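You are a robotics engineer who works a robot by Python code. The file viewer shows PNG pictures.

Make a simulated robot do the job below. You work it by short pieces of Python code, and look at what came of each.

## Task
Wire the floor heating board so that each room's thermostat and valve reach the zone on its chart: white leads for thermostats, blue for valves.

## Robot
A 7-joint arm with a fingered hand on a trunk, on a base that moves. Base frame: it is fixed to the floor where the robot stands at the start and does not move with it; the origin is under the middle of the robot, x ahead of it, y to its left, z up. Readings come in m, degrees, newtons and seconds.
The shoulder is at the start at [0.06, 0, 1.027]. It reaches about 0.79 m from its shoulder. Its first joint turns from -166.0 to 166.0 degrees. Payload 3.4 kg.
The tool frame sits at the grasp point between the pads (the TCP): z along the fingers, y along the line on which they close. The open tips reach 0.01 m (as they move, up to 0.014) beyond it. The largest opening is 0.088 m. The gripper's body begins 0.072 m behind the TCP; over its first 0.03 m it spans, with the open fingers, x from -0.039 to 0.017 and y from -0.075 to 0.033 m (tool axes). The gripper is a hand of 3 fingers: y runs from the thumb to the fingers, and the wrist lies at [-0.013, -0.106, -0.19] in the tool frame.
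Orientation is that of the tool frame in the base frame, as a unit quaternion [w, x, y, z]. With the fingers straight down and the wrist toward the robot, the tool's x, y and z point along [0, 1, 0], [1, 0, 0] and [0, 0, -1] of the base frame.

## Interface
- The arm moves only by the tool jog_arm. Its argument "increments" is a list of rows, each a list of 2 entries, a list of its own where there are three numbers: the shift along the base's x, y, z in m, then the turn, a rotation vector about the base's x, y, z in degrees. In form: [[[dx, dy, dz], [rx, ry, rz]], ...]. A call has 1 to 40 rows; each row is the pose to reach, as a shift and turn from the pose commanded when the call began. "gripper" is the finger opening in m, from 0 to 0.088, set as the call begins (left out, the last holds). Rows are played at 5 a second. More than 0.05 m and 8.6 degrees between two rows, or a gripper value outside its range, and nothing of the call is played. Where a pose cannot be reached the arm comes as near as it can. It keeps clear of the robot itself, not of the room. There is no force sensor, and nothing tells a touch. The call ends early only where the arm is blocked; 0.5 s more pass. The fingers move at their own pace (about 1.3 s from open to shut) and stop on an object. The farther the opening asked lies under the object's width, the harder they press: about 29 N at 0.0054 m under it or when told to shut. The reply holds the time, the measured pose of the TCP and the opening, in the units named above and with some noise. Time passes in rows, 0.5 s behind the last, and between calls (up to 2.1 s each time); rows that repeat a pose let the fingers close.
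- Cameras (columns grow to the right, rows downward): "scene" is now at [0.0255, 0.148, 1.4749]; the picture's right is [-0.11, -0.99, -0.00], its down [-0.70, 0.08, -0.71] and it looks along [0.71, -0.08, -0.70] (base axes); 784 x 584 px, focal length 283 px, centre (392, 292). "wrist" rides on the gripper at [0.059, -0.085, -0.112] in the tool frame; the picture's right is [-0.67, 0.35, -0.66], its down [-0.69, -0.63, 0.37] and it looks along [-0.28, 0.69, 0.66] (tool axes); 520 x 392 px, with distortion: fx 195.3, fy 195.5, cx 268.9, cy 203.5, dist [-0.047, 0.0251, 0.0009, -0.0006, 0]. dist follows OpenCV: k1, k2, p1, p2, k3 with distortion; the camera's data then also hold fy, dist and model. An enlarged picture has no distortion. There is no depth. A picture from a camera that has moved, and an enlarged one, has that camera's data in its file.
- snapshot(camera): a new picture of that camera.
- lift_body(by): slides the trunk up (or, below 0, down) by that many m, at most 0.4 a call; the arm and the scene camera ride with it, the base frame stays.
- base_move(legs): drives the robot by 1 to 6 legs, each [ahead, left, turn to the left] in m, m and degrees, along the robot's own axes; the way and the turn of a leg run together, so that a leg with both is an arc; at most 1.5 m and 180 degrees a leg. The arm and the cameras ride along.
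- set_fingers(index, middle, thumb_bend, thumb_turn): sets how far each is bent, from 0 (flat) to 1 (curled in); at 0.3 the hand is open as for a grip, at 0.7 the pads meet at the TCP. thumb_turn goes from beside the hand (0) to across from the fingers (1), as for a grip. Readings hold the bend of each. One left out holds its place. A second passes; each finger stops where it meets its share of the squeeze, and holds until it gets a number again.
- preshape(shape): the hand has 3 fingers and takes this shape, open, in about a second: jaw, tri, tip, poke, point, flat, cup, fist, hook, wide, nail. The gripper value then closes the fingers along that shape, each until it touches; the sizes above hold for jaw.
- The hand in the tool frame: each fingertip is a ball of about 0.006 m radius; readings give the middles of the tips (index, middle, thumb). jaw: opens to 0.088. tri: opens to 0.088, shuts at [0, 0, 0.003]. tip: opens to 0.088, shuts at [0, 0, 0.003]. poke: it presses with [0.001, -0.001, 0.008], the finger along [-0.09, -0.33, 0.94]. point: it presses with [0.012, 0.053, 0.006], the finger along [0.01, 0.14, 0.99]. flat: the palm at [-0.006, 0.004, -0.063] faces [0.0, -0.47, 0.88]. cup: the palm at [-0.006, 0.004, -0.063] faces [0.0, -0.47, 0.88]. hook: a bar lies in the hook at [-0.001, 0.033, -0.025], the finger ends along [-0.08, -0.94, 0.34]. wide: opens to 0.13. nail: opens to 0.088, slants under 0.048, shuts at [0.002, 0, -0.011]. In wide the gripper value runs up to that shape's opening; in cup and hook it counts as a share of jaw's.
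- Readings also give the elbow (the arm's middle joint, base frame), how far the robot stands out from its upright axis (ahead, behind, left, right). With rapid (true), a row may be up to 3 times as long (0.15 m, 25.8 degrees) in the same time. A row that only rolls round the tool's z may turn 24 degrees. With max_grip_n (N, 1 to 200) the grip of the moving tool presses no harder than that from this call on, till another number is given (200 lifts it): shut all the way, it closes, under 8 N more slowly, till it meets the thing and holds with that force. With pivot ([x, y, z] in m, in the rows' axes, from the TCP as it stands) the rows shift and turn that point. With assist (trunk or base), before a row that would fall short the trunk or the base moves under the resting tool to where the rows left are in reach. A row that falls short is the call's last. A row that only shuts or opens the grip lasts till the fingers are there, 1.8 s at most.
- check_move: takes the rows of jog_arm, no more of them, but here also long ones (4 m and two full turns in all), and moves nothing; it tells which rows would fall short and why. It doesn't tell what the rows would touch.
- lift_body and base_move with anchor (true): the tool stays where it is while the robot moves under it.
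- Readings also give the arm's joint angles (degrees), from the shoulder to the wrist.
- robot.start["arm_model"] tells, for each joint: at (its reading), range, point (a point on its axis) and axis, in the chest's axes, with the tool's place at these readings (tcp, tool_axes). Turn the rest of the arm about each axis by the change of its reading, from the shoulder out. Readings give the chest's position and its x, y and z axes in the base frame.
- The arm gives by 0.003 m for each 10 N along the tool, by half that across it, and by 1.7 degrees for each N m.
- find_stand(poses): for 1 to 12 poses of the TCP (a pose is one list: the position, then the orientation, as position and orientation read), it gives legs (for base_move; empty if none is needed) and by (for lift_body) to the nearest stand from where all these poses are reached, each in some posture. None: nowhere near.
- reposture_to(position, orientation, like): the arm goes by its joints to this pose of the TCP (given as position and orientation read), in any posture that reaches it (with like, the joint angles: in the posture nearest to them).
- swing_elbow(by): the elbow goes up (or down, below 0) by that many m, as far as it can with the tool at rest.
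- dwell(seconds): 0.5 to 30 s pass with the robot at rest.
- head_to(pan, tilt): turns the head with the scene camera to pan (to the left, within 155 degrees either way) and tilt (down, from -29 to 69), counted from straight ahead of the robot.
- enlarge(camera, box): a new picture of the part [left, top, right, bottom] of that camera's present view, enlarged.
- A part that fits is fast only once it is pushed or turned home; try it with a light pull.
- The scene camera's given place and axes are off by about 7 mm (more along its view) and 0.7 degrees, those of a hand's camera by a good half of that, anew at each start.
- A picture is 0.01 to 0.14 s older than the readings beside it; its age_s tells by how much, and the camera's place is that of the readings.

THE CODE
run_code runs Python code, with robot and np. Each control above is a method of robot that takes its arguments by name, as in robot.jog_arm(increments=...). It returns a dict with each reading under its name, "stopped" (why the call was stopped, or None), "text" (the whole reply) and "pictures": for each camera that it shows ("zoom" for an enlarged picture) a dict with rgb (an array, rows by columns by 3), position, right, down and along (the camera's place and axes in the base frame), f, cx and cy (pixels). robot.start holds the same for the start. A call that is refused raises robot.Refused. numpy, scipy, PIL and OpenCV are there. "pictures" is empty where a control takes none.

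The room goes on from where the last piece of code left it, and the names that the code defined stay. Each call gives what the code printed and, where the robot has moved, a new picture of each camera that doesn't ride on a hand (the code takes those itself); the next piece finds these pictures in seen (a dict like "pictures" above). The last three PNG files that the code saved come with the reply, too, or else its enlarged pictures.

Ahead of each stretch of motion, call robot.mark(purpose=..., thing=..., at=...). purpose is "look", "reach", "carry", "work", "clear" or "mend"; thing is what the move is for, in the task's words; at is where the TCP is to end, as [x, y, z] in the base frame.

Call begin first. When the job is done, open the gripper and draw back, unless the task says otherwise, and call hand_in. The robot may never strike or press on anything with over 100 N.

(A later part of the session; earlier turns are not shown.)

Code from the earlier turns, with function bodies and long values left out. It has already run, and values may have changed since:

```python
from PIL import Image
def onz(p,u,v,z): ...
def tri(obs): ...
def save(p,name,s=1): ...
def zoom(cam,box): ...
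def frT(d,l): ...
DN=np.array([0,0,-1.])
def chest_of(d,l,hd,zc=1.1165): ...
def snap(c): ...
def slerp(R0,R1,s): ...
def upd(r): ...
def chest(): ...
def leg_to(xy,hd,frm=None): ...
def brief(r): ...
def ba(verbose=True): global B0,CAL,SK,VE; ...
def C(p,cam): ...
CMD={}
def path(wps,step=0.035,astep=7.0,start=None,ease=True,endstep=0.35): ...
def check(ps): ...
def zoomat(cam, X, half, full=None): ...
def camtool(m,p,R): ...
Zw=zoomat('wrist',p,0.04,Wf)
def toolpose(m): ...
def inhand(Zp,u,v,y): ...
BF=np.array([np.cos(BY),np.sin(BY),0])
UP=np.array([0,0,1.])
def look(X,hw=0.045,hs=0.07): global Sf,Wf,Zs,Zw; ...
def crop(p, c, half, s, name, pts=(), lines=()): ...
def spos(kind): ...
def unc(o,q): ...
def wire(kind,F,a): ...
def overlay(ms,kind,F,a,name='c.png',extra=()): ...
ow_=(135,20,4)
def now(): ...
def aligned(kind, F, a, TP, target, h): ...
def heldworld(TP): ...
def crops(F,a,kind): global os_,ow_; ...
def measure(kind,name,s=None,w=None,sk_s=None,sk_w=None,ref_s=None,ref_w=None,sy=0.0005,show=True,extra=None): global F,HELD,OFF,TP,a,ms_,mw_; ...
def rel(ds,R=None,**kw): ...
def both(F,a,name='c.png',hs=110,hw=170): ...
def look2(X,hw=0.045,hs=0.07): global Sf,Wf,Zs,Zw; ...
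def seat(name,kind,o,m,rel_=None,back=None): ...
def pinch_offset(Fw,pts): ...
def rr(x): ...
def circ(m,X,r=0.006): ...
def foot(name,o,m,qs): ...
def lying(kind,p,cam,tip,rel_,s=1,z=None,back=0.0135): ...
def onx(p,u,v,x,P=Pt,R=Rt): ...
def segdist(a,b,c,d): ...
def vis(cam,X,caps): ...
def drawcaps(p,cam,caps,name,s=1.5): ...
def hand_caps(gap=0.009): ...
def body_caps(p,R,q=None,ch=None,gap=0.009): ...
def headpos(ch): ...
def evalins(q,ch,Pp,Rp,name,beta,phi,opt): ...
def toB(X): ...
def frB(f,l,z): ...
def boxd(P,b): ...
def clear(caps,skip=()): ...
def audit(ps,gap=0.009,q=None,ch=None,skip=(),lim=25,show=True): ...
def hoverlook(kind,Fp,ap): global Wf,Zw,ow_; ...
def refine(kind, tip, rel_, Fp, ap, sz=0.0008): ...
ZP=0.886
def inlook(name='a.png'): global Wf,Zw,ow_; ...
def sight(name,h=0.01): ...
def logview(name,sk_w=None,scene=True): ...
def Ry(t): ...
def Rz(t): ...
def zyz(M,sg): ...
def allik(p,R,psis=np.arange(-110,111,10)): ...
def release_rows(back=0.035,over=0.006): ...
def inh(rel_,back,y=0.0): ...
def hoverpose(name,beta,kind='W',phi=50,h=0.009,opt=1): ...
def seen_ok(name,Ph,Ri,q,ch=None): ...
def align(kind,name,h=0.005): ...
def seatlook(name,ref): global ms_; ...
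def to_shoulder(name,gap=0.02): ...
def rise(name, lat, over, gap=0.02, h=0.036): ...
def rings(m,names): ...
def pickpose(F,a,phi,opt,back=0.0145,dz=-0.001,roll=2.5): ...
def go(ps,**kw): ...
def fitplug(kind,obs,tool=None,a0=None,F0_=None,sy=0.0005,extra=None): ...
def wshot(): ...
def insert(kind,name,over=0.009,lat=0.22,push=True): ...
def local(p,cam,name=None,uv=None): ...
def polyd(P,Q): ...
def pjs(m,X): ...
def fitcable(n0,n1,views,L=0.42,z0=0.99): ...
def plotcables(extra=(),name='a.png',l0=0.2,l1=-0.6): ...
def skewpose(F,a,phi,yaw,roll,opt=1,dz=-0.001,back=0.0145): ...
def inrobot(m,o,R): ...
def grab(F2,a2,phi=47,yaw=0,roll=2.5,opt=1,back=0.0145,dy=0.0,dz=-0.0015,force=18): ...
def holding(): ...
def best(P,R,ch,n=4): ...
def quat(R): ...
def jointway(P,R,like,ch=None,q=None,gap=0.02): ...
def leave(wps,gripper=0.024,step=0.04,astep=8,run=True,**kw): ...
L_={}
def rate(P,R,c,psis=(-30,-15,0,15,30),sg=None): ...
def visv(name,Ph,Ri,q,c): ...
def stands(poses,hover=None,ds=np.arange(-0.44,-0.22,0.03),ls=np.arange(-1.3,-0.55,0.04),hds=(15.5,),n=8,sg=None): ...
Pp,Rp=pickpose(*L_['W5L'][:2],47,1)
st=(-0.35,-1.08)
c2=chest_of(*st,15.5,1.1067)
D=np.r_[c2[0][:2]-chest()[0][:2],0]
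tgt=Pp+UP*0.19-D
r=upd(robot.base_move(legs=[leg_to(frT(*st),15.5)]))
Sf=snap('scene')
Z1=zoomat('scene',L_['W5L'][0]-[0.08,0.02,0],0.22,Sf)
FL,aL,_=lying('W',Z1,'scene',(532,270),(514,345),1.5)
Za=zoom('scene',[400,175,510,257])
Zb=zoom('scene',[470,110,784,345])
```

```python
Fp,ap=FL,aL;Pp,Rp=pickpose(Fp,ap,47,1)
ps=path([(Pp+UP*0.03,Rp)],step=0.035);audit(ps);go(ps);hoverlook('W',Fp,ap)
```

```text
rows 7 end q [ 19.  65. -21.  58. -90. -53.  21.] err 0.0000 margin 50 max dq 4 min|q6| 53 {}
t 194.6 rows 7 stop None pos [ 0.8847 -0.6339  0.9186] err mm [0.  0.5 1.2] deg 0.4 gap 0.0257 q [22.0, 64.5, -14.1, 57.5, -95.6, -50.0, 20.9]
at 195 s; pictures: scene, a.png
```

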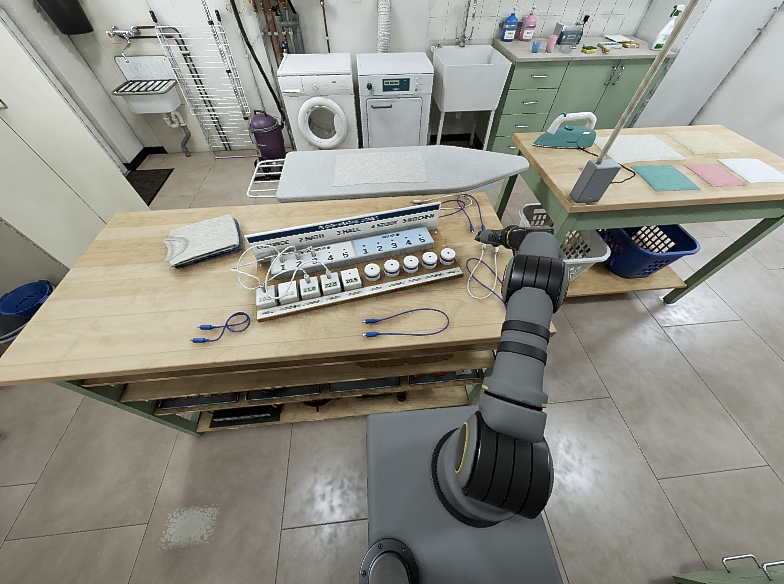

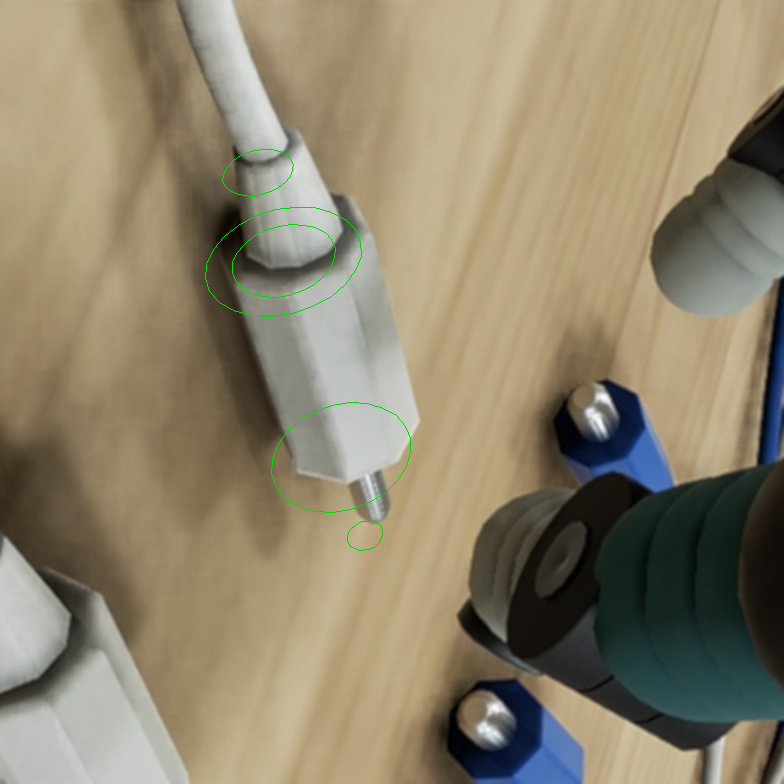

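```python
mw=C(Zw,'wrist');ms=C(Z1,'scene')
for nm,s_,w_ in(('tip',(532,270),(374,504)),('rel',(514,345),(267,141))):
    print(nm,tri([(ms,s_[0]/1.5,s_[1]/1.5),(mw,*unc(ow_,w_))]), onz(mw,*unc(ow_,w_),ZP), onz(ms,s_[0]/1.5,s_[1]/1.5,ZP))
F2,a2=refine('W',(374,504),(267,141),Fp,ap)
```

```text
tip (array([ 0.9084, -0.638 ,  0.888 ]), [0.0005123447453117133, 0.0005123447453116997]) [ 0.9117 -0.6363  0.886 ] [ 0.9114 -0.6389  0.886 ]
rel (array([ 0.8628, -0.6302,  0.8882]), [0.0010907653017689478, 0.0010907653017686787]) [ 0.8641 -0.6286  0.886 ] [ 0.8668 -0.6312  0.886 ]
shift mm [-1.097   2.7493 -0.0316] daz 0.6 res [ 0.   0.4 -0.1 -0.  -0.9  2.3 -0.   0.3]
at 195 s; pictures: none, as the robot has not moved
```

```python
grab(F2,a2,dz=-0.002,force=20);print(holding())
```

```text
t 196.2 rows 4 stop None pos [ 0.8849 -0.6336  0.8894] err mm [ 1.4 -1.8  3. ] deg 0.4 gap 0.0247 q [22.9, 69.4, -13.3, 54.1, -94.5, -50.1, 18.6]
t 197.9 rows 3 stop None pos [ 0.8858 -0.6324  0.8881] err mm [ 2.3 -0.6  1.7] deg 0.5 gap 0.0051 q [23.0, 69.4, -13.1, 54.1, -94.2, -50.1, 18.4]
[[0.0002, 0.0101, 0.005], [-0.0068, -0.0021, -0.0452], [-0.0029, -0.0096, 0.0024]]
tips apart 0.0197 [0.0002 0.0101 0.005 ] [-0.0029 -0.0096  0.0024]
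True
at 198 s; pictures: scene, a.png
```

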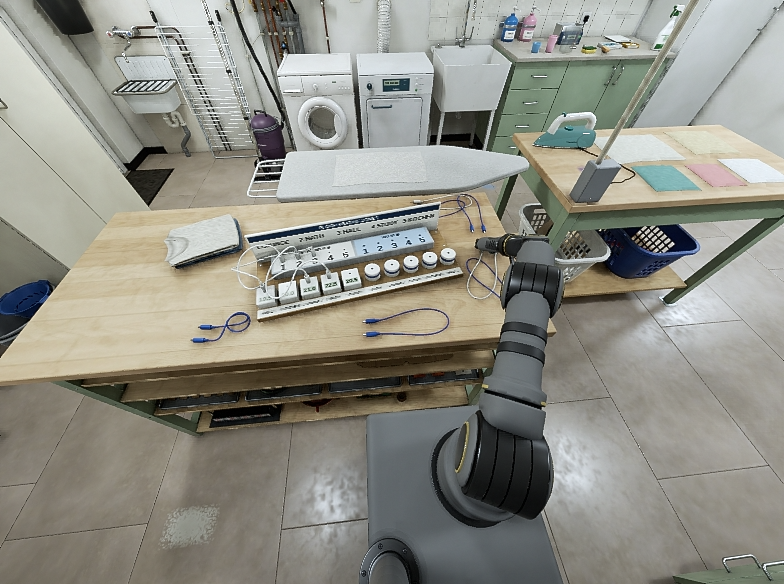

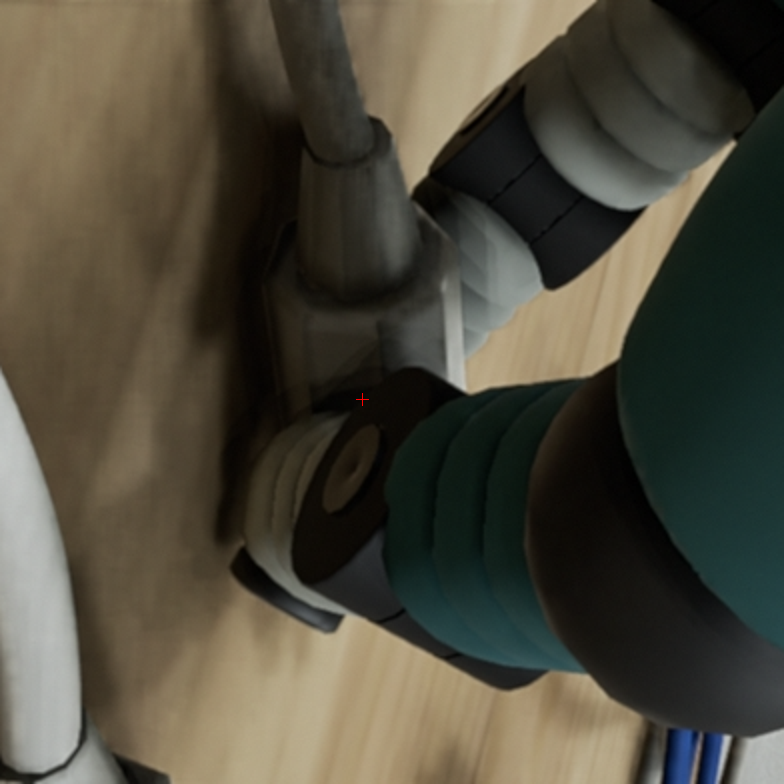

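```python
inh((341,140),(358,272))
def T3(d,l,z): return np.r_[frT(d,l),z]
p0,R0=CMD['p'].copy(),CMD['R'].copy();Ph,Ri=hoverpose('T5',75,'W',48)
robot.mark(purpose='carry',thing='white lead to the STUDY thermostat',at=Ph.tolist())
wps=[(p0+UP*0.02,R0),(T3(0.25,-1.30,1.02),slerp(R0,Ri,0.2)),(T3(0.12,-1.27,1.17),slerp(R0,Ri,0.5))]
rest=[(T3(0.05,-1.18,1.2),slerp(R0,Ri,0.7)),(T3(0.05,-1.06,1.19),slerp(R0,Ri,0.85)),(T3(0.15,-0.92,1.07),Ri),(Ph+UP*0.03,Ri),(Ph,Ri)]
ps=path(wps+rest,step=0.035,astep=8);Q=audit(ps);seen_ok('T5',Ph,Ri,Q[-1]);print(check(ps))
ps=path(wps,step=0.035,astep=8);go(ps);print(holding())
Sf=snap('scene');save(zoomat('scene',T3(0.18,-1.25,0.95),0.3,Sf),'c.png',1.5);save(snap('wrist'),'b.png',2)
```

```text
len 0.0116 phi 47.3 off -0.0009 behind back 0.0128
rows 30 end q [  2.  37.  16. 106. -59. -23.  94.] err 0.0000 margin 18 max dq 9 min|q6| 20 {'valves': (24.8, 'mid', 29), 'table': (16.6, 'tip', 0)}
vis [(np.float64(10.6), 'finger'), (np.float64(4.9), 'finger'), (np.float64(13.3), 'finger')]
every row is in reach
fingertips at the last pose, as now bent (base frame): [[0.677, -0.241, 0.961], [0.674, -0.284, 0.988], [0.659, -0.248, 0.96]]
t 200.9 rows 12 stop None pos [ 0.6767 -0.6581  1.1713] err mm [-0.6 -1.7  1.3] deg 0.2 gap 0.0047 q [17.3, 14.8, -31.1, 89.0, -117.6, -77.3, 88.6]
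tips apart 0.0202 [0.0018 0.0105 0.0043] [ 0.0002 -0.0097  0.0032]
True
at 202 s; pictures: scene, c.png, b.png
```

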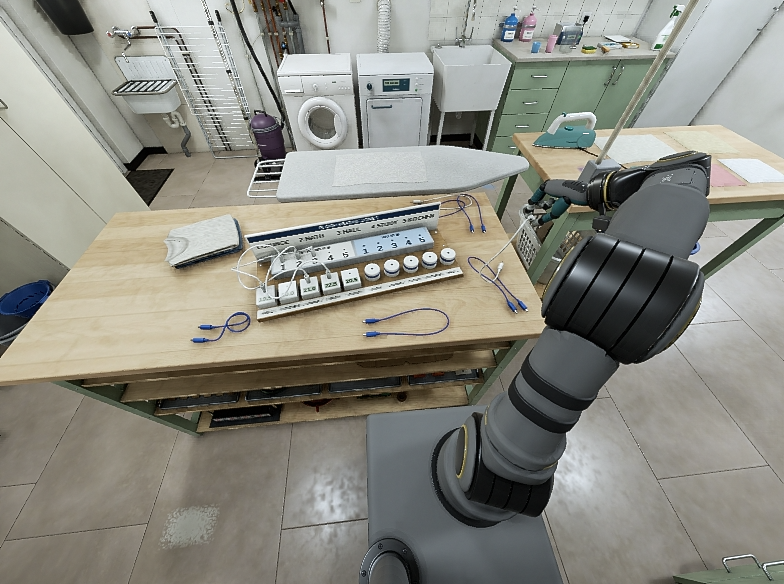

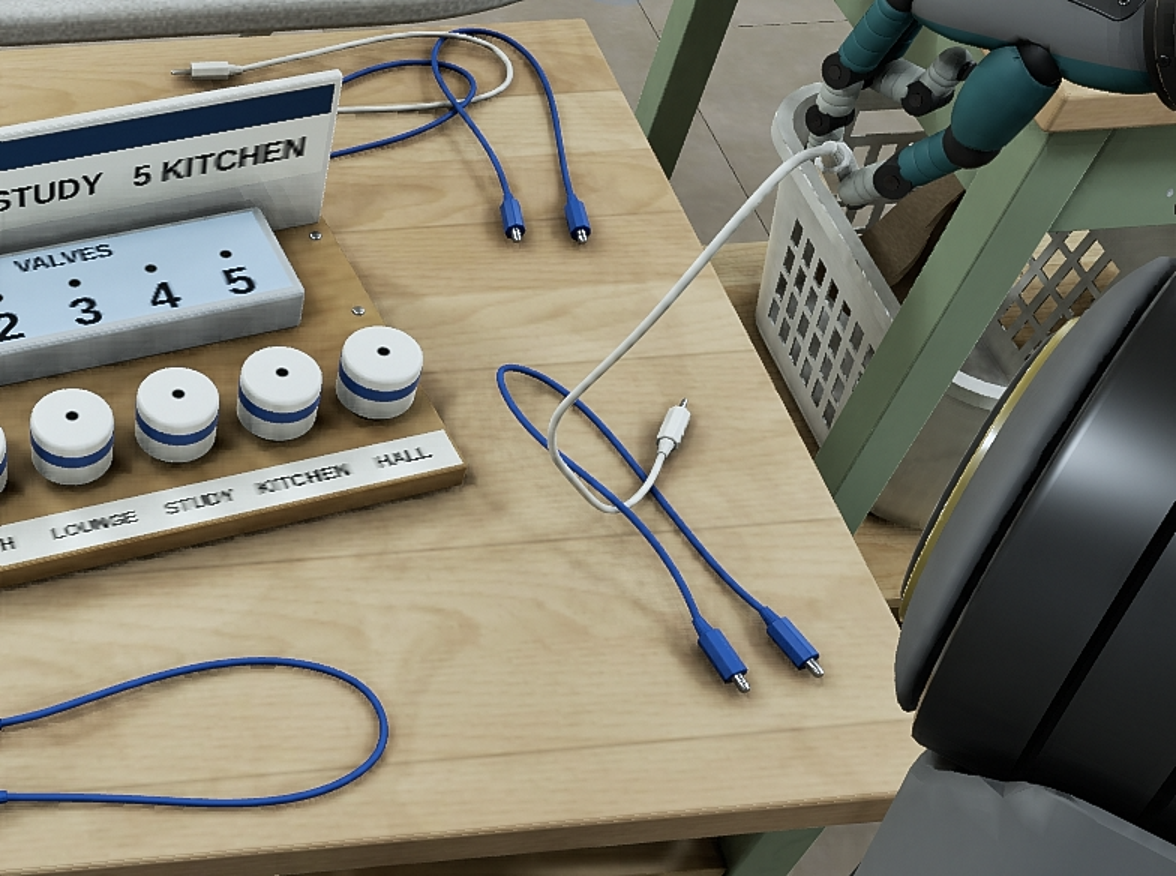

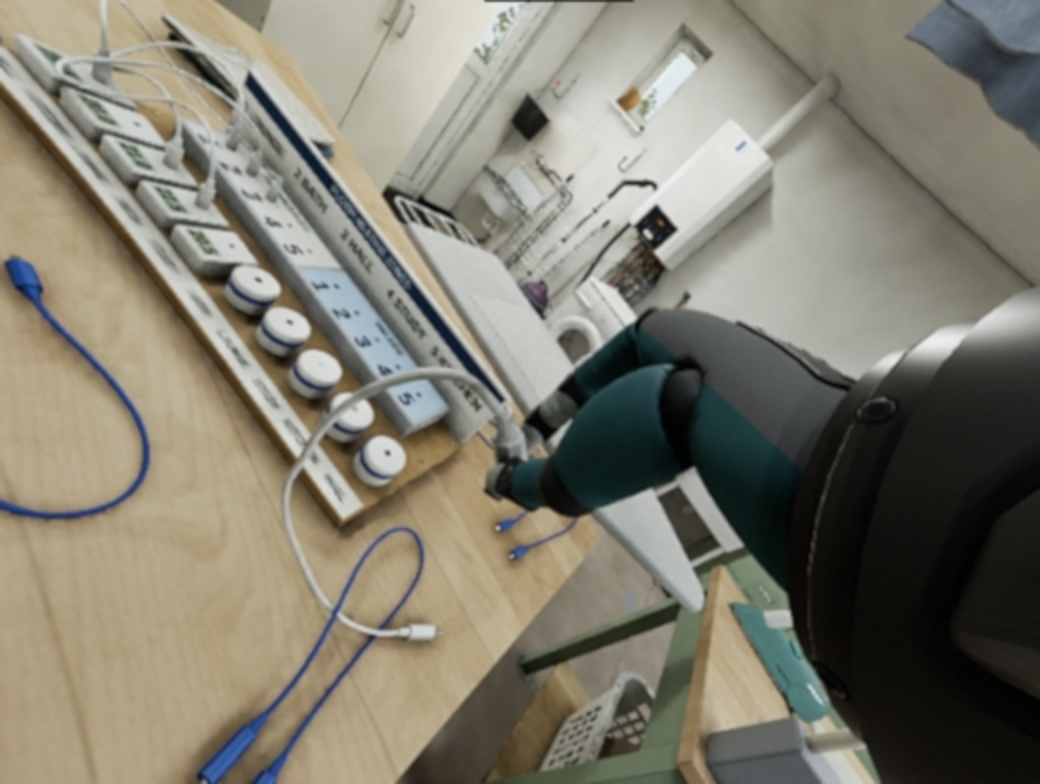

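```python
ps=path(rest[:2],step=0.03,astep=8);audit(ps);go(ps);print(holding())
Sf=snap('scene');save(zoomat('scene',T3(0.15,-1.18,0.95),0.3,Sf),'c.png',1.5);save(snap('wrist'),'b.png',2)
```

```text
rows 10 end q [  22.  -21.   -2.  125. -122.  -60.  138.] err 0.0000 margin 22 max dq 8 min|q6| 60 {}
t 207.4 rows 10 stop None pos [ 0.554  -0.4757  1.1909] err mm [ 0.5 -2.8  0.9] deg 0.2 gap 0.0051 q [8.6, -21.0, -12.9, 124.4, -126.7, -56.6, 140.6]
tips apart 0.0202 [0.0013 0.0089 0.0039] [ 0.0004 -0.0113  0.0028]
True
at 209 s; pictures: scene, c.png, b.png
```

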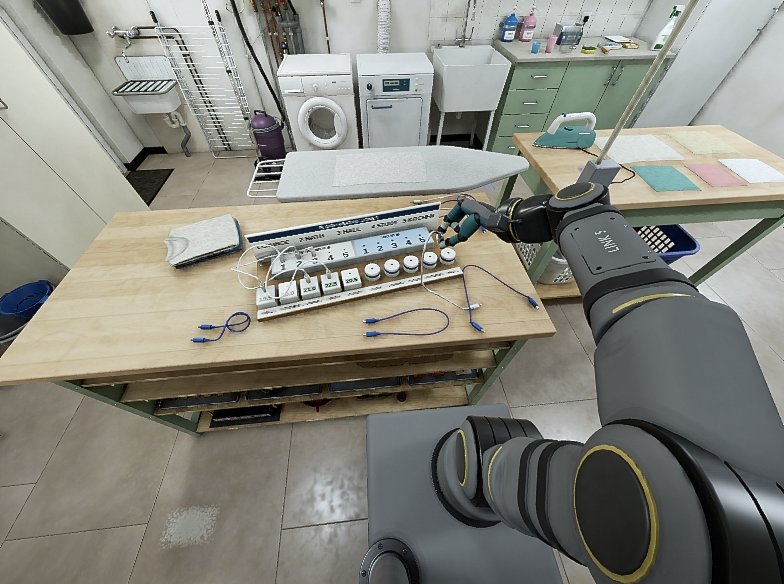

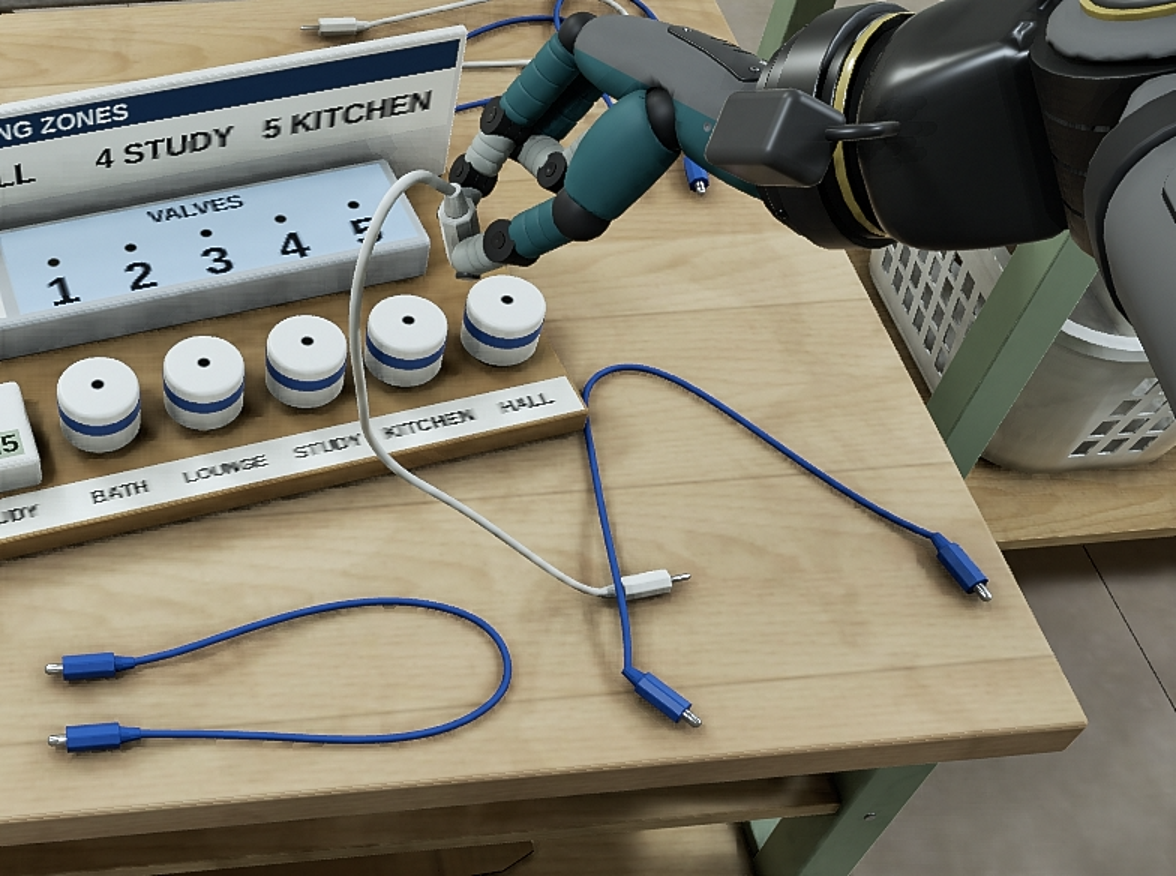

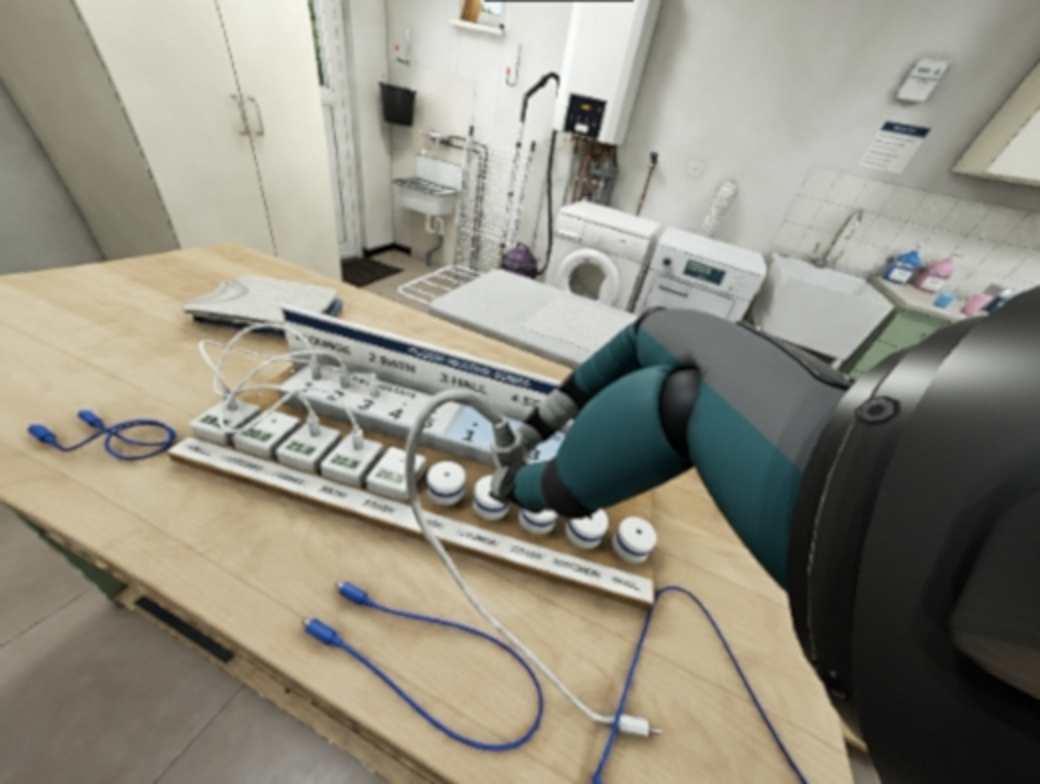

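```python
robot.mark(purpose='mend',thing='free the white lead from the blue one',at=T3(0.14,-1.11,1.29).tolist())
R1=slerp(R0,Ri,0.75)
ps=path([(T3(0.14,-1.11,1.29),R1)],step=0.025,astep=8);audit(ps);go(ps);print(holding())
Sf=snap('scene');save(zoomat('scene',T3(0.15,-1.18,0.95),0.3,Sf),'c.png',1.5);save(snap('wrist'),'b.png',2)
```

```text
rows 8 end q [  24.    1.   -0.   84. -130.  -71.  144.] err 0.0000 margin 24 max dq 7 min|q6| 58 {}
t 211.3 rows 8 stop None pos [ 0.6547 -0.5006  1.2902] err mm [ 1.1 -3.7  0.2] deg 0.2 gap 0.0045 q [9.9, 2.1, -14.9, 82.7, -129.6, -71.2, 144.0]
tips apart 0.0200 [0.0013 0.0089 0.0039] [-0.0021 -0.0111  0.0027]
True
at 213 s; pictures: scene, c.png, b.png
```

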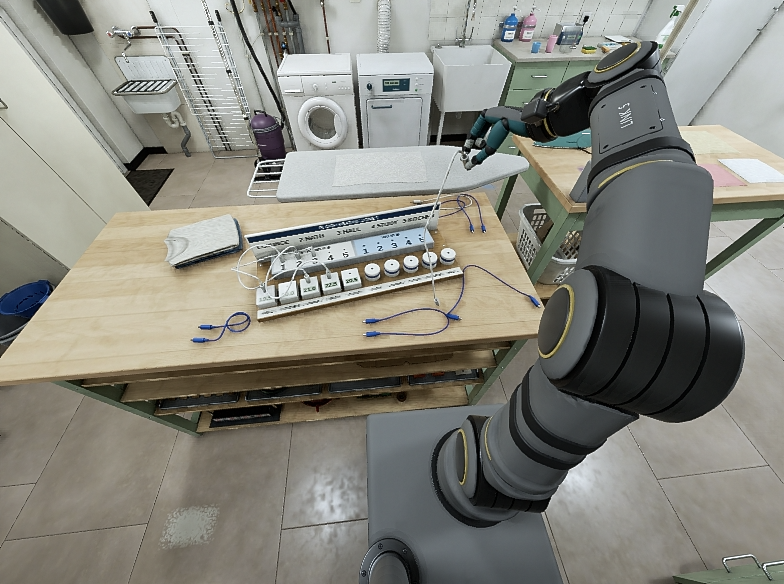

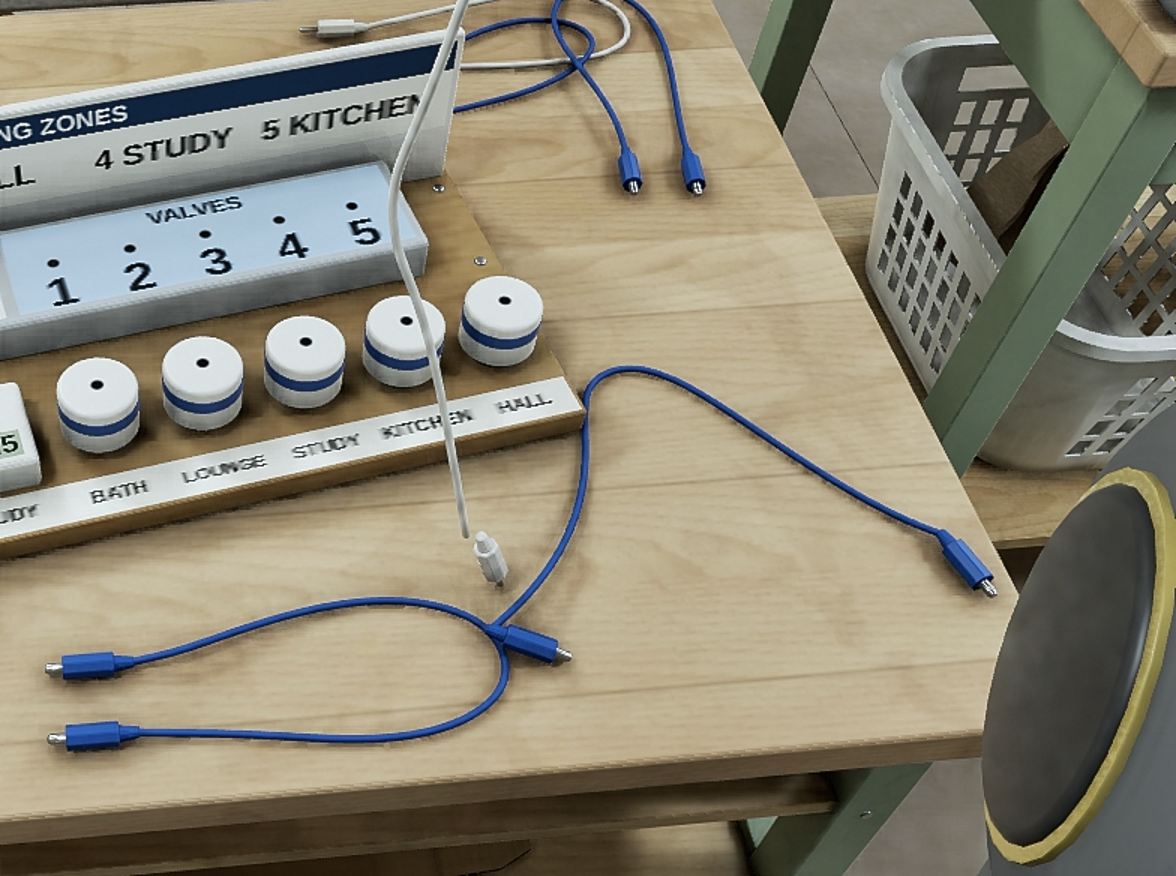

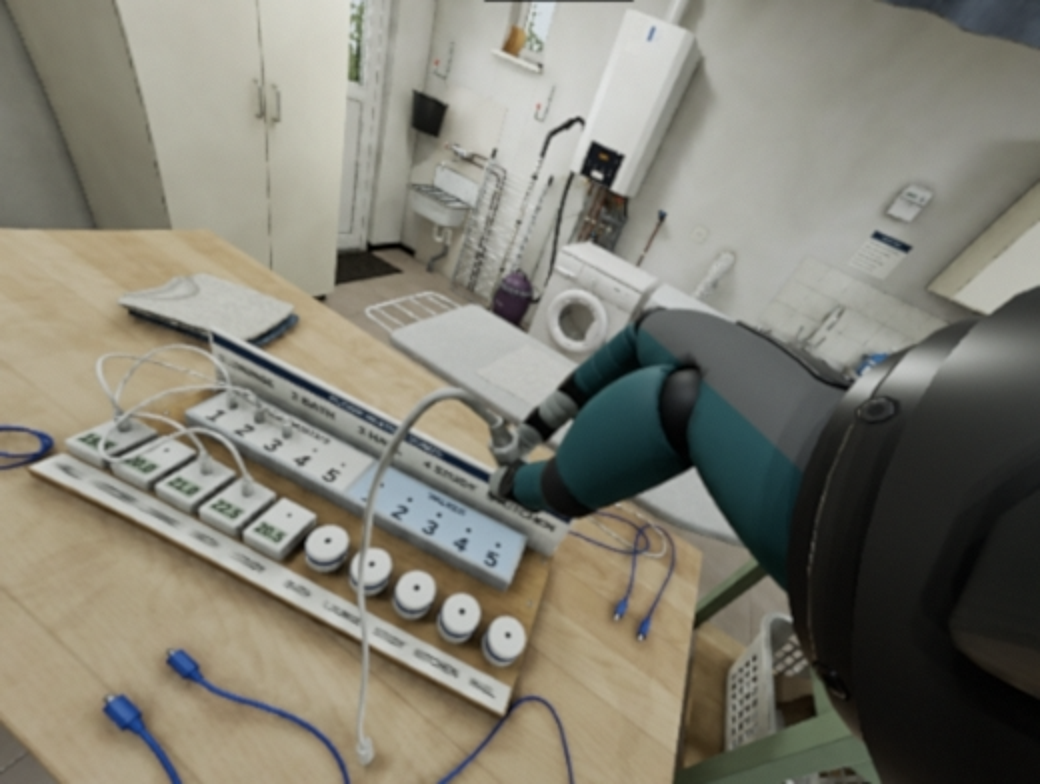

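```python
Za=zoom('scene',[400,275,480,335]);save(Za,'b.png',1.3)
Wf=snap('wrist');Zb=zoom('wrist',[140,326,228,392]);save(Zb,'c.png',1.5)
inlook()
```

```text
at 217 s; pictures: b.png, c.png, a.png
```

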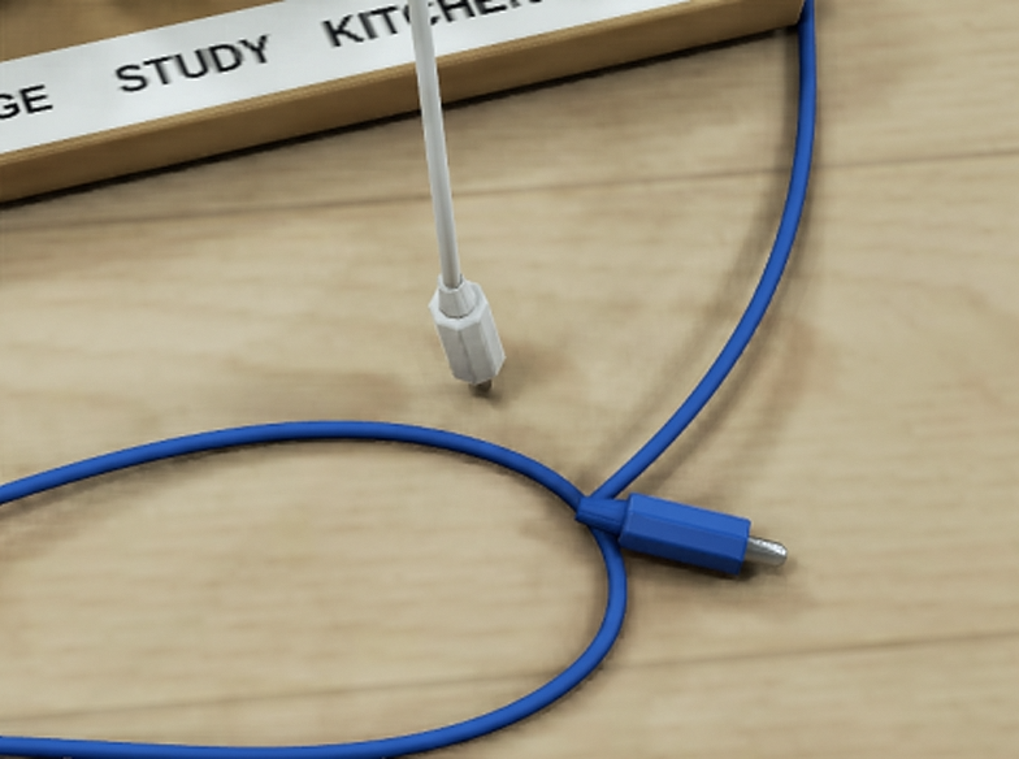

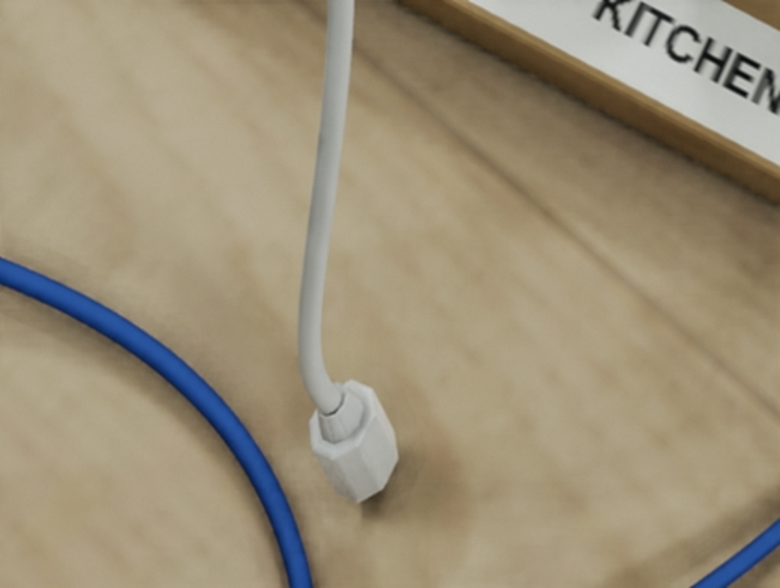

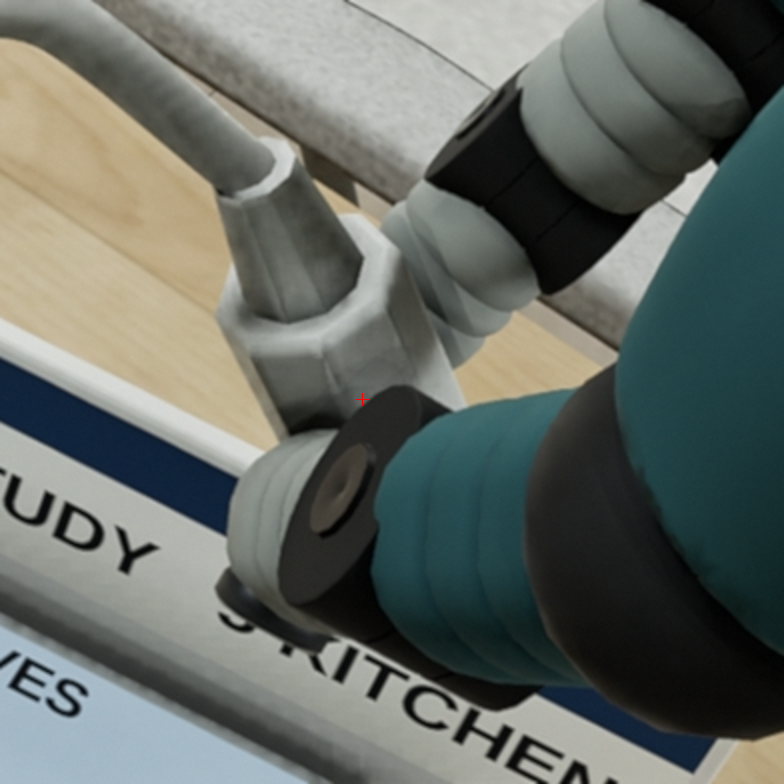

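```python
inh((256,165),(298,280))
Ph,Ri=hoverpose('T5',72,'W',56)
robot.mark(purpose='carry',thing='white lead to the STUDY thermostat',at=Ph.tolist())
ps=path([(T3(0.145,-1.02,1.19),slerp(CMD['R'],Ri,0.5)),(T3(0.18,-0.91,1.05),Ri),(Ph+UP*0.012,Ri)],step=0.035,astep=8);Q=audit(ps);seen_ok('T5',Ph,Ri,Q[-1]);go(ps);print(holding());sight('T5',0.02)
```

```text
len 0.0100 phi 57.3 off 0.0017 behind back 0.0111
rows 14 end q [ -5.  36.   6. 108. -52. -33.  96.] err 0.0000 margin 26 max dq 11 min|q6| 33 {}
vis [(np.float64(9.3), 'finger'), (np.float64(3.7), 'finger'), (np.float64(14.9), 'finger')]
t 220.7 rows 14 stop None pos [ 0.6675 -0.2464  0.9745] err mm [ 0.9 -2.4 -0.3] deg 0.1 gap 0.0053 q [-8.3, 35.7, 2.1, 107.6, -53.1, -34.5, 99.2]
tips apart 0.0201 [0.0002 0.0087 0.0029] [ 0.0014 -0.0114  0.0028]
True
at 222 s; pictures: scene, a.png, b.png, c.png
```

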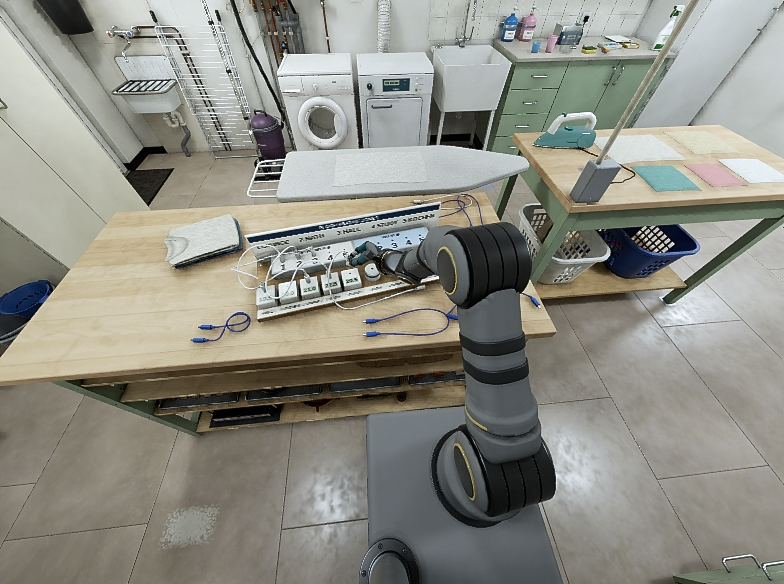

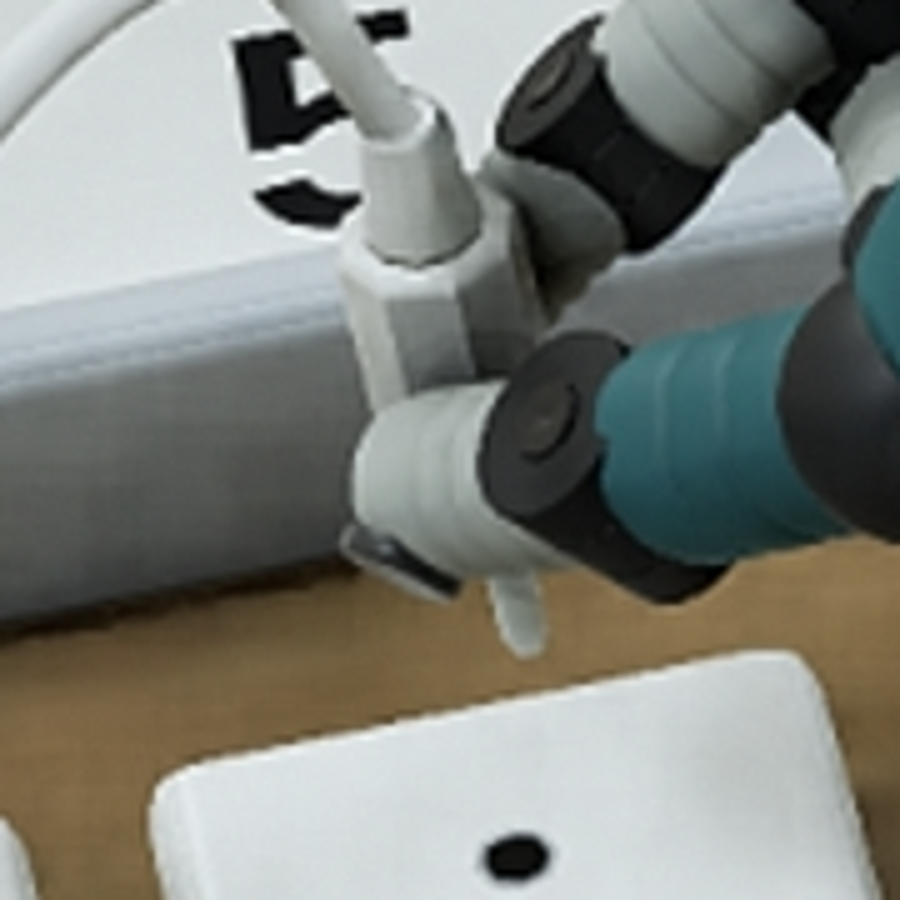

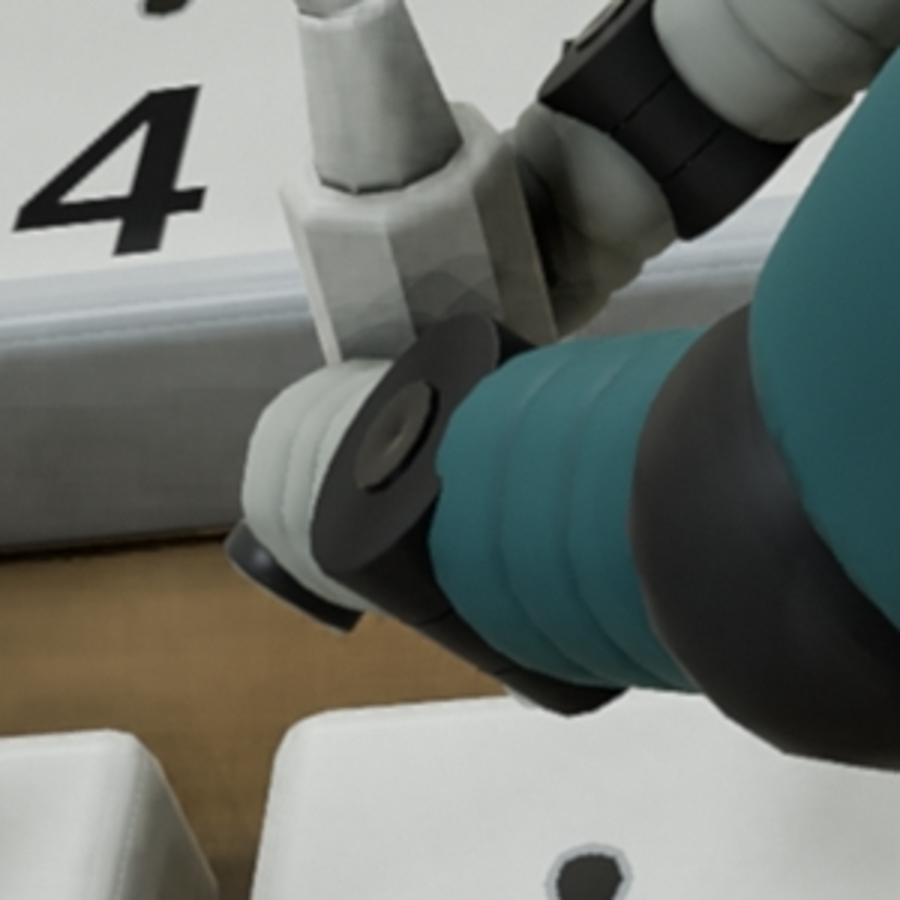

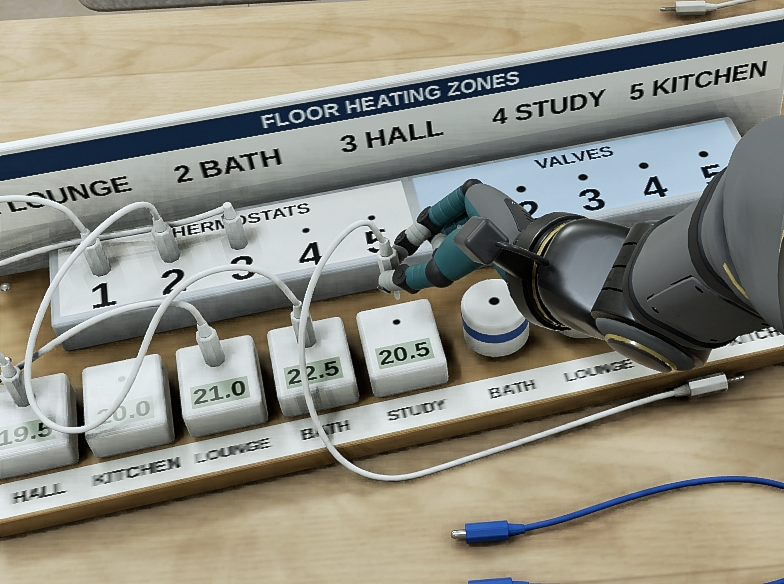

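```python
measure('W','T5',s=dict(tip=(524,632),rel=(398,118),back=(424,232)),w=dict(back=(389,146)),sk_w=(589,881),sk_s=(517,858),sy=0.0012)
```

```text
scene socket shift mm [-0.3363 -0.2582]
wrist socket shift mm [-0.7444 -0.1686]
res [ 0.1 -0.4  0.4 -2.9  0.6 -3.2 -1.2  4.5  1.3  0.1 -0.5] sd mm [0.5  0.29 0.55]
axis in tool [-0.8654 -0.0792  0.4948] phi 60.3 pinch behind face 0.0122 outward 0.0005
pin end - socket mm [ 0.206  -3.4356 22.8343] axis [-0.0671 -0.0826 -0.9943]
at 222 s; pictures: c.png
```

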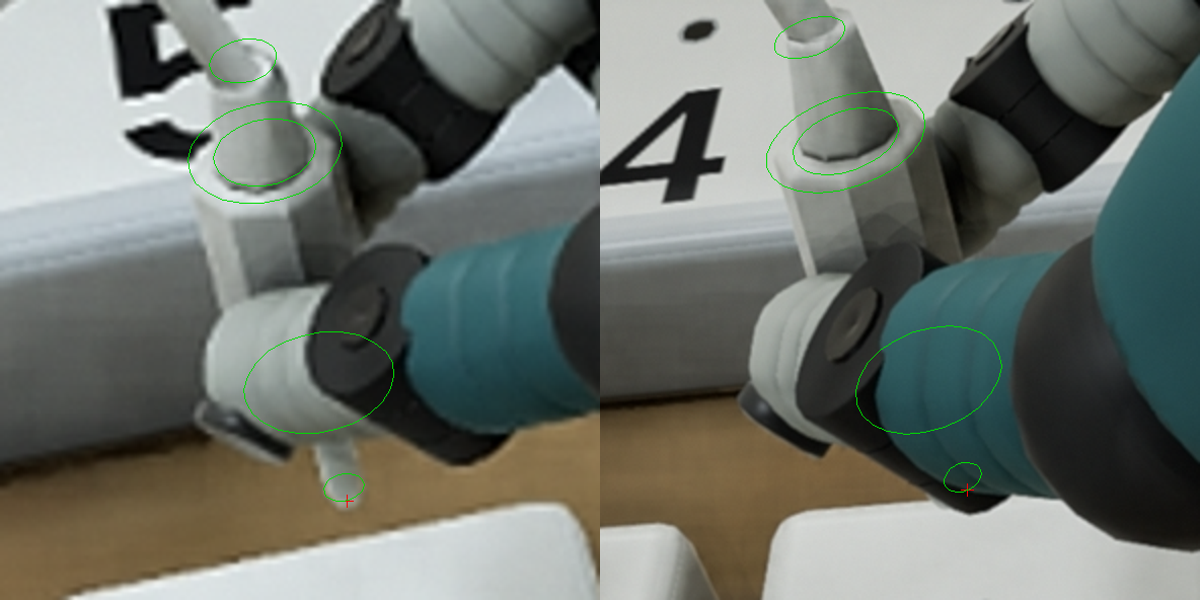

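```python
def series(n=4,name='a.png'):
    Wf=snap('wrist');p,R=toolpose(Wf);ims=[]
    for i in range(n):
        z=zoomat('wrist',p,0.035,Wf);ims.append(Image.fromarray(z['rgb']).crop((110,0,410,392)))
    o=Image.new('RGB',(300*n,392));[o.paste(im,(300*i,0)) for i,im in enumerate(ims)];o.save(name)
series();
look2(SK['T5']+UP*0.04);crops(SK['T5']+UP*0.038,DN,'W');Image.open('a.png').save('c.png');series()
```

```text
at 222 s; pictures: b.png, c.png, a.png
```

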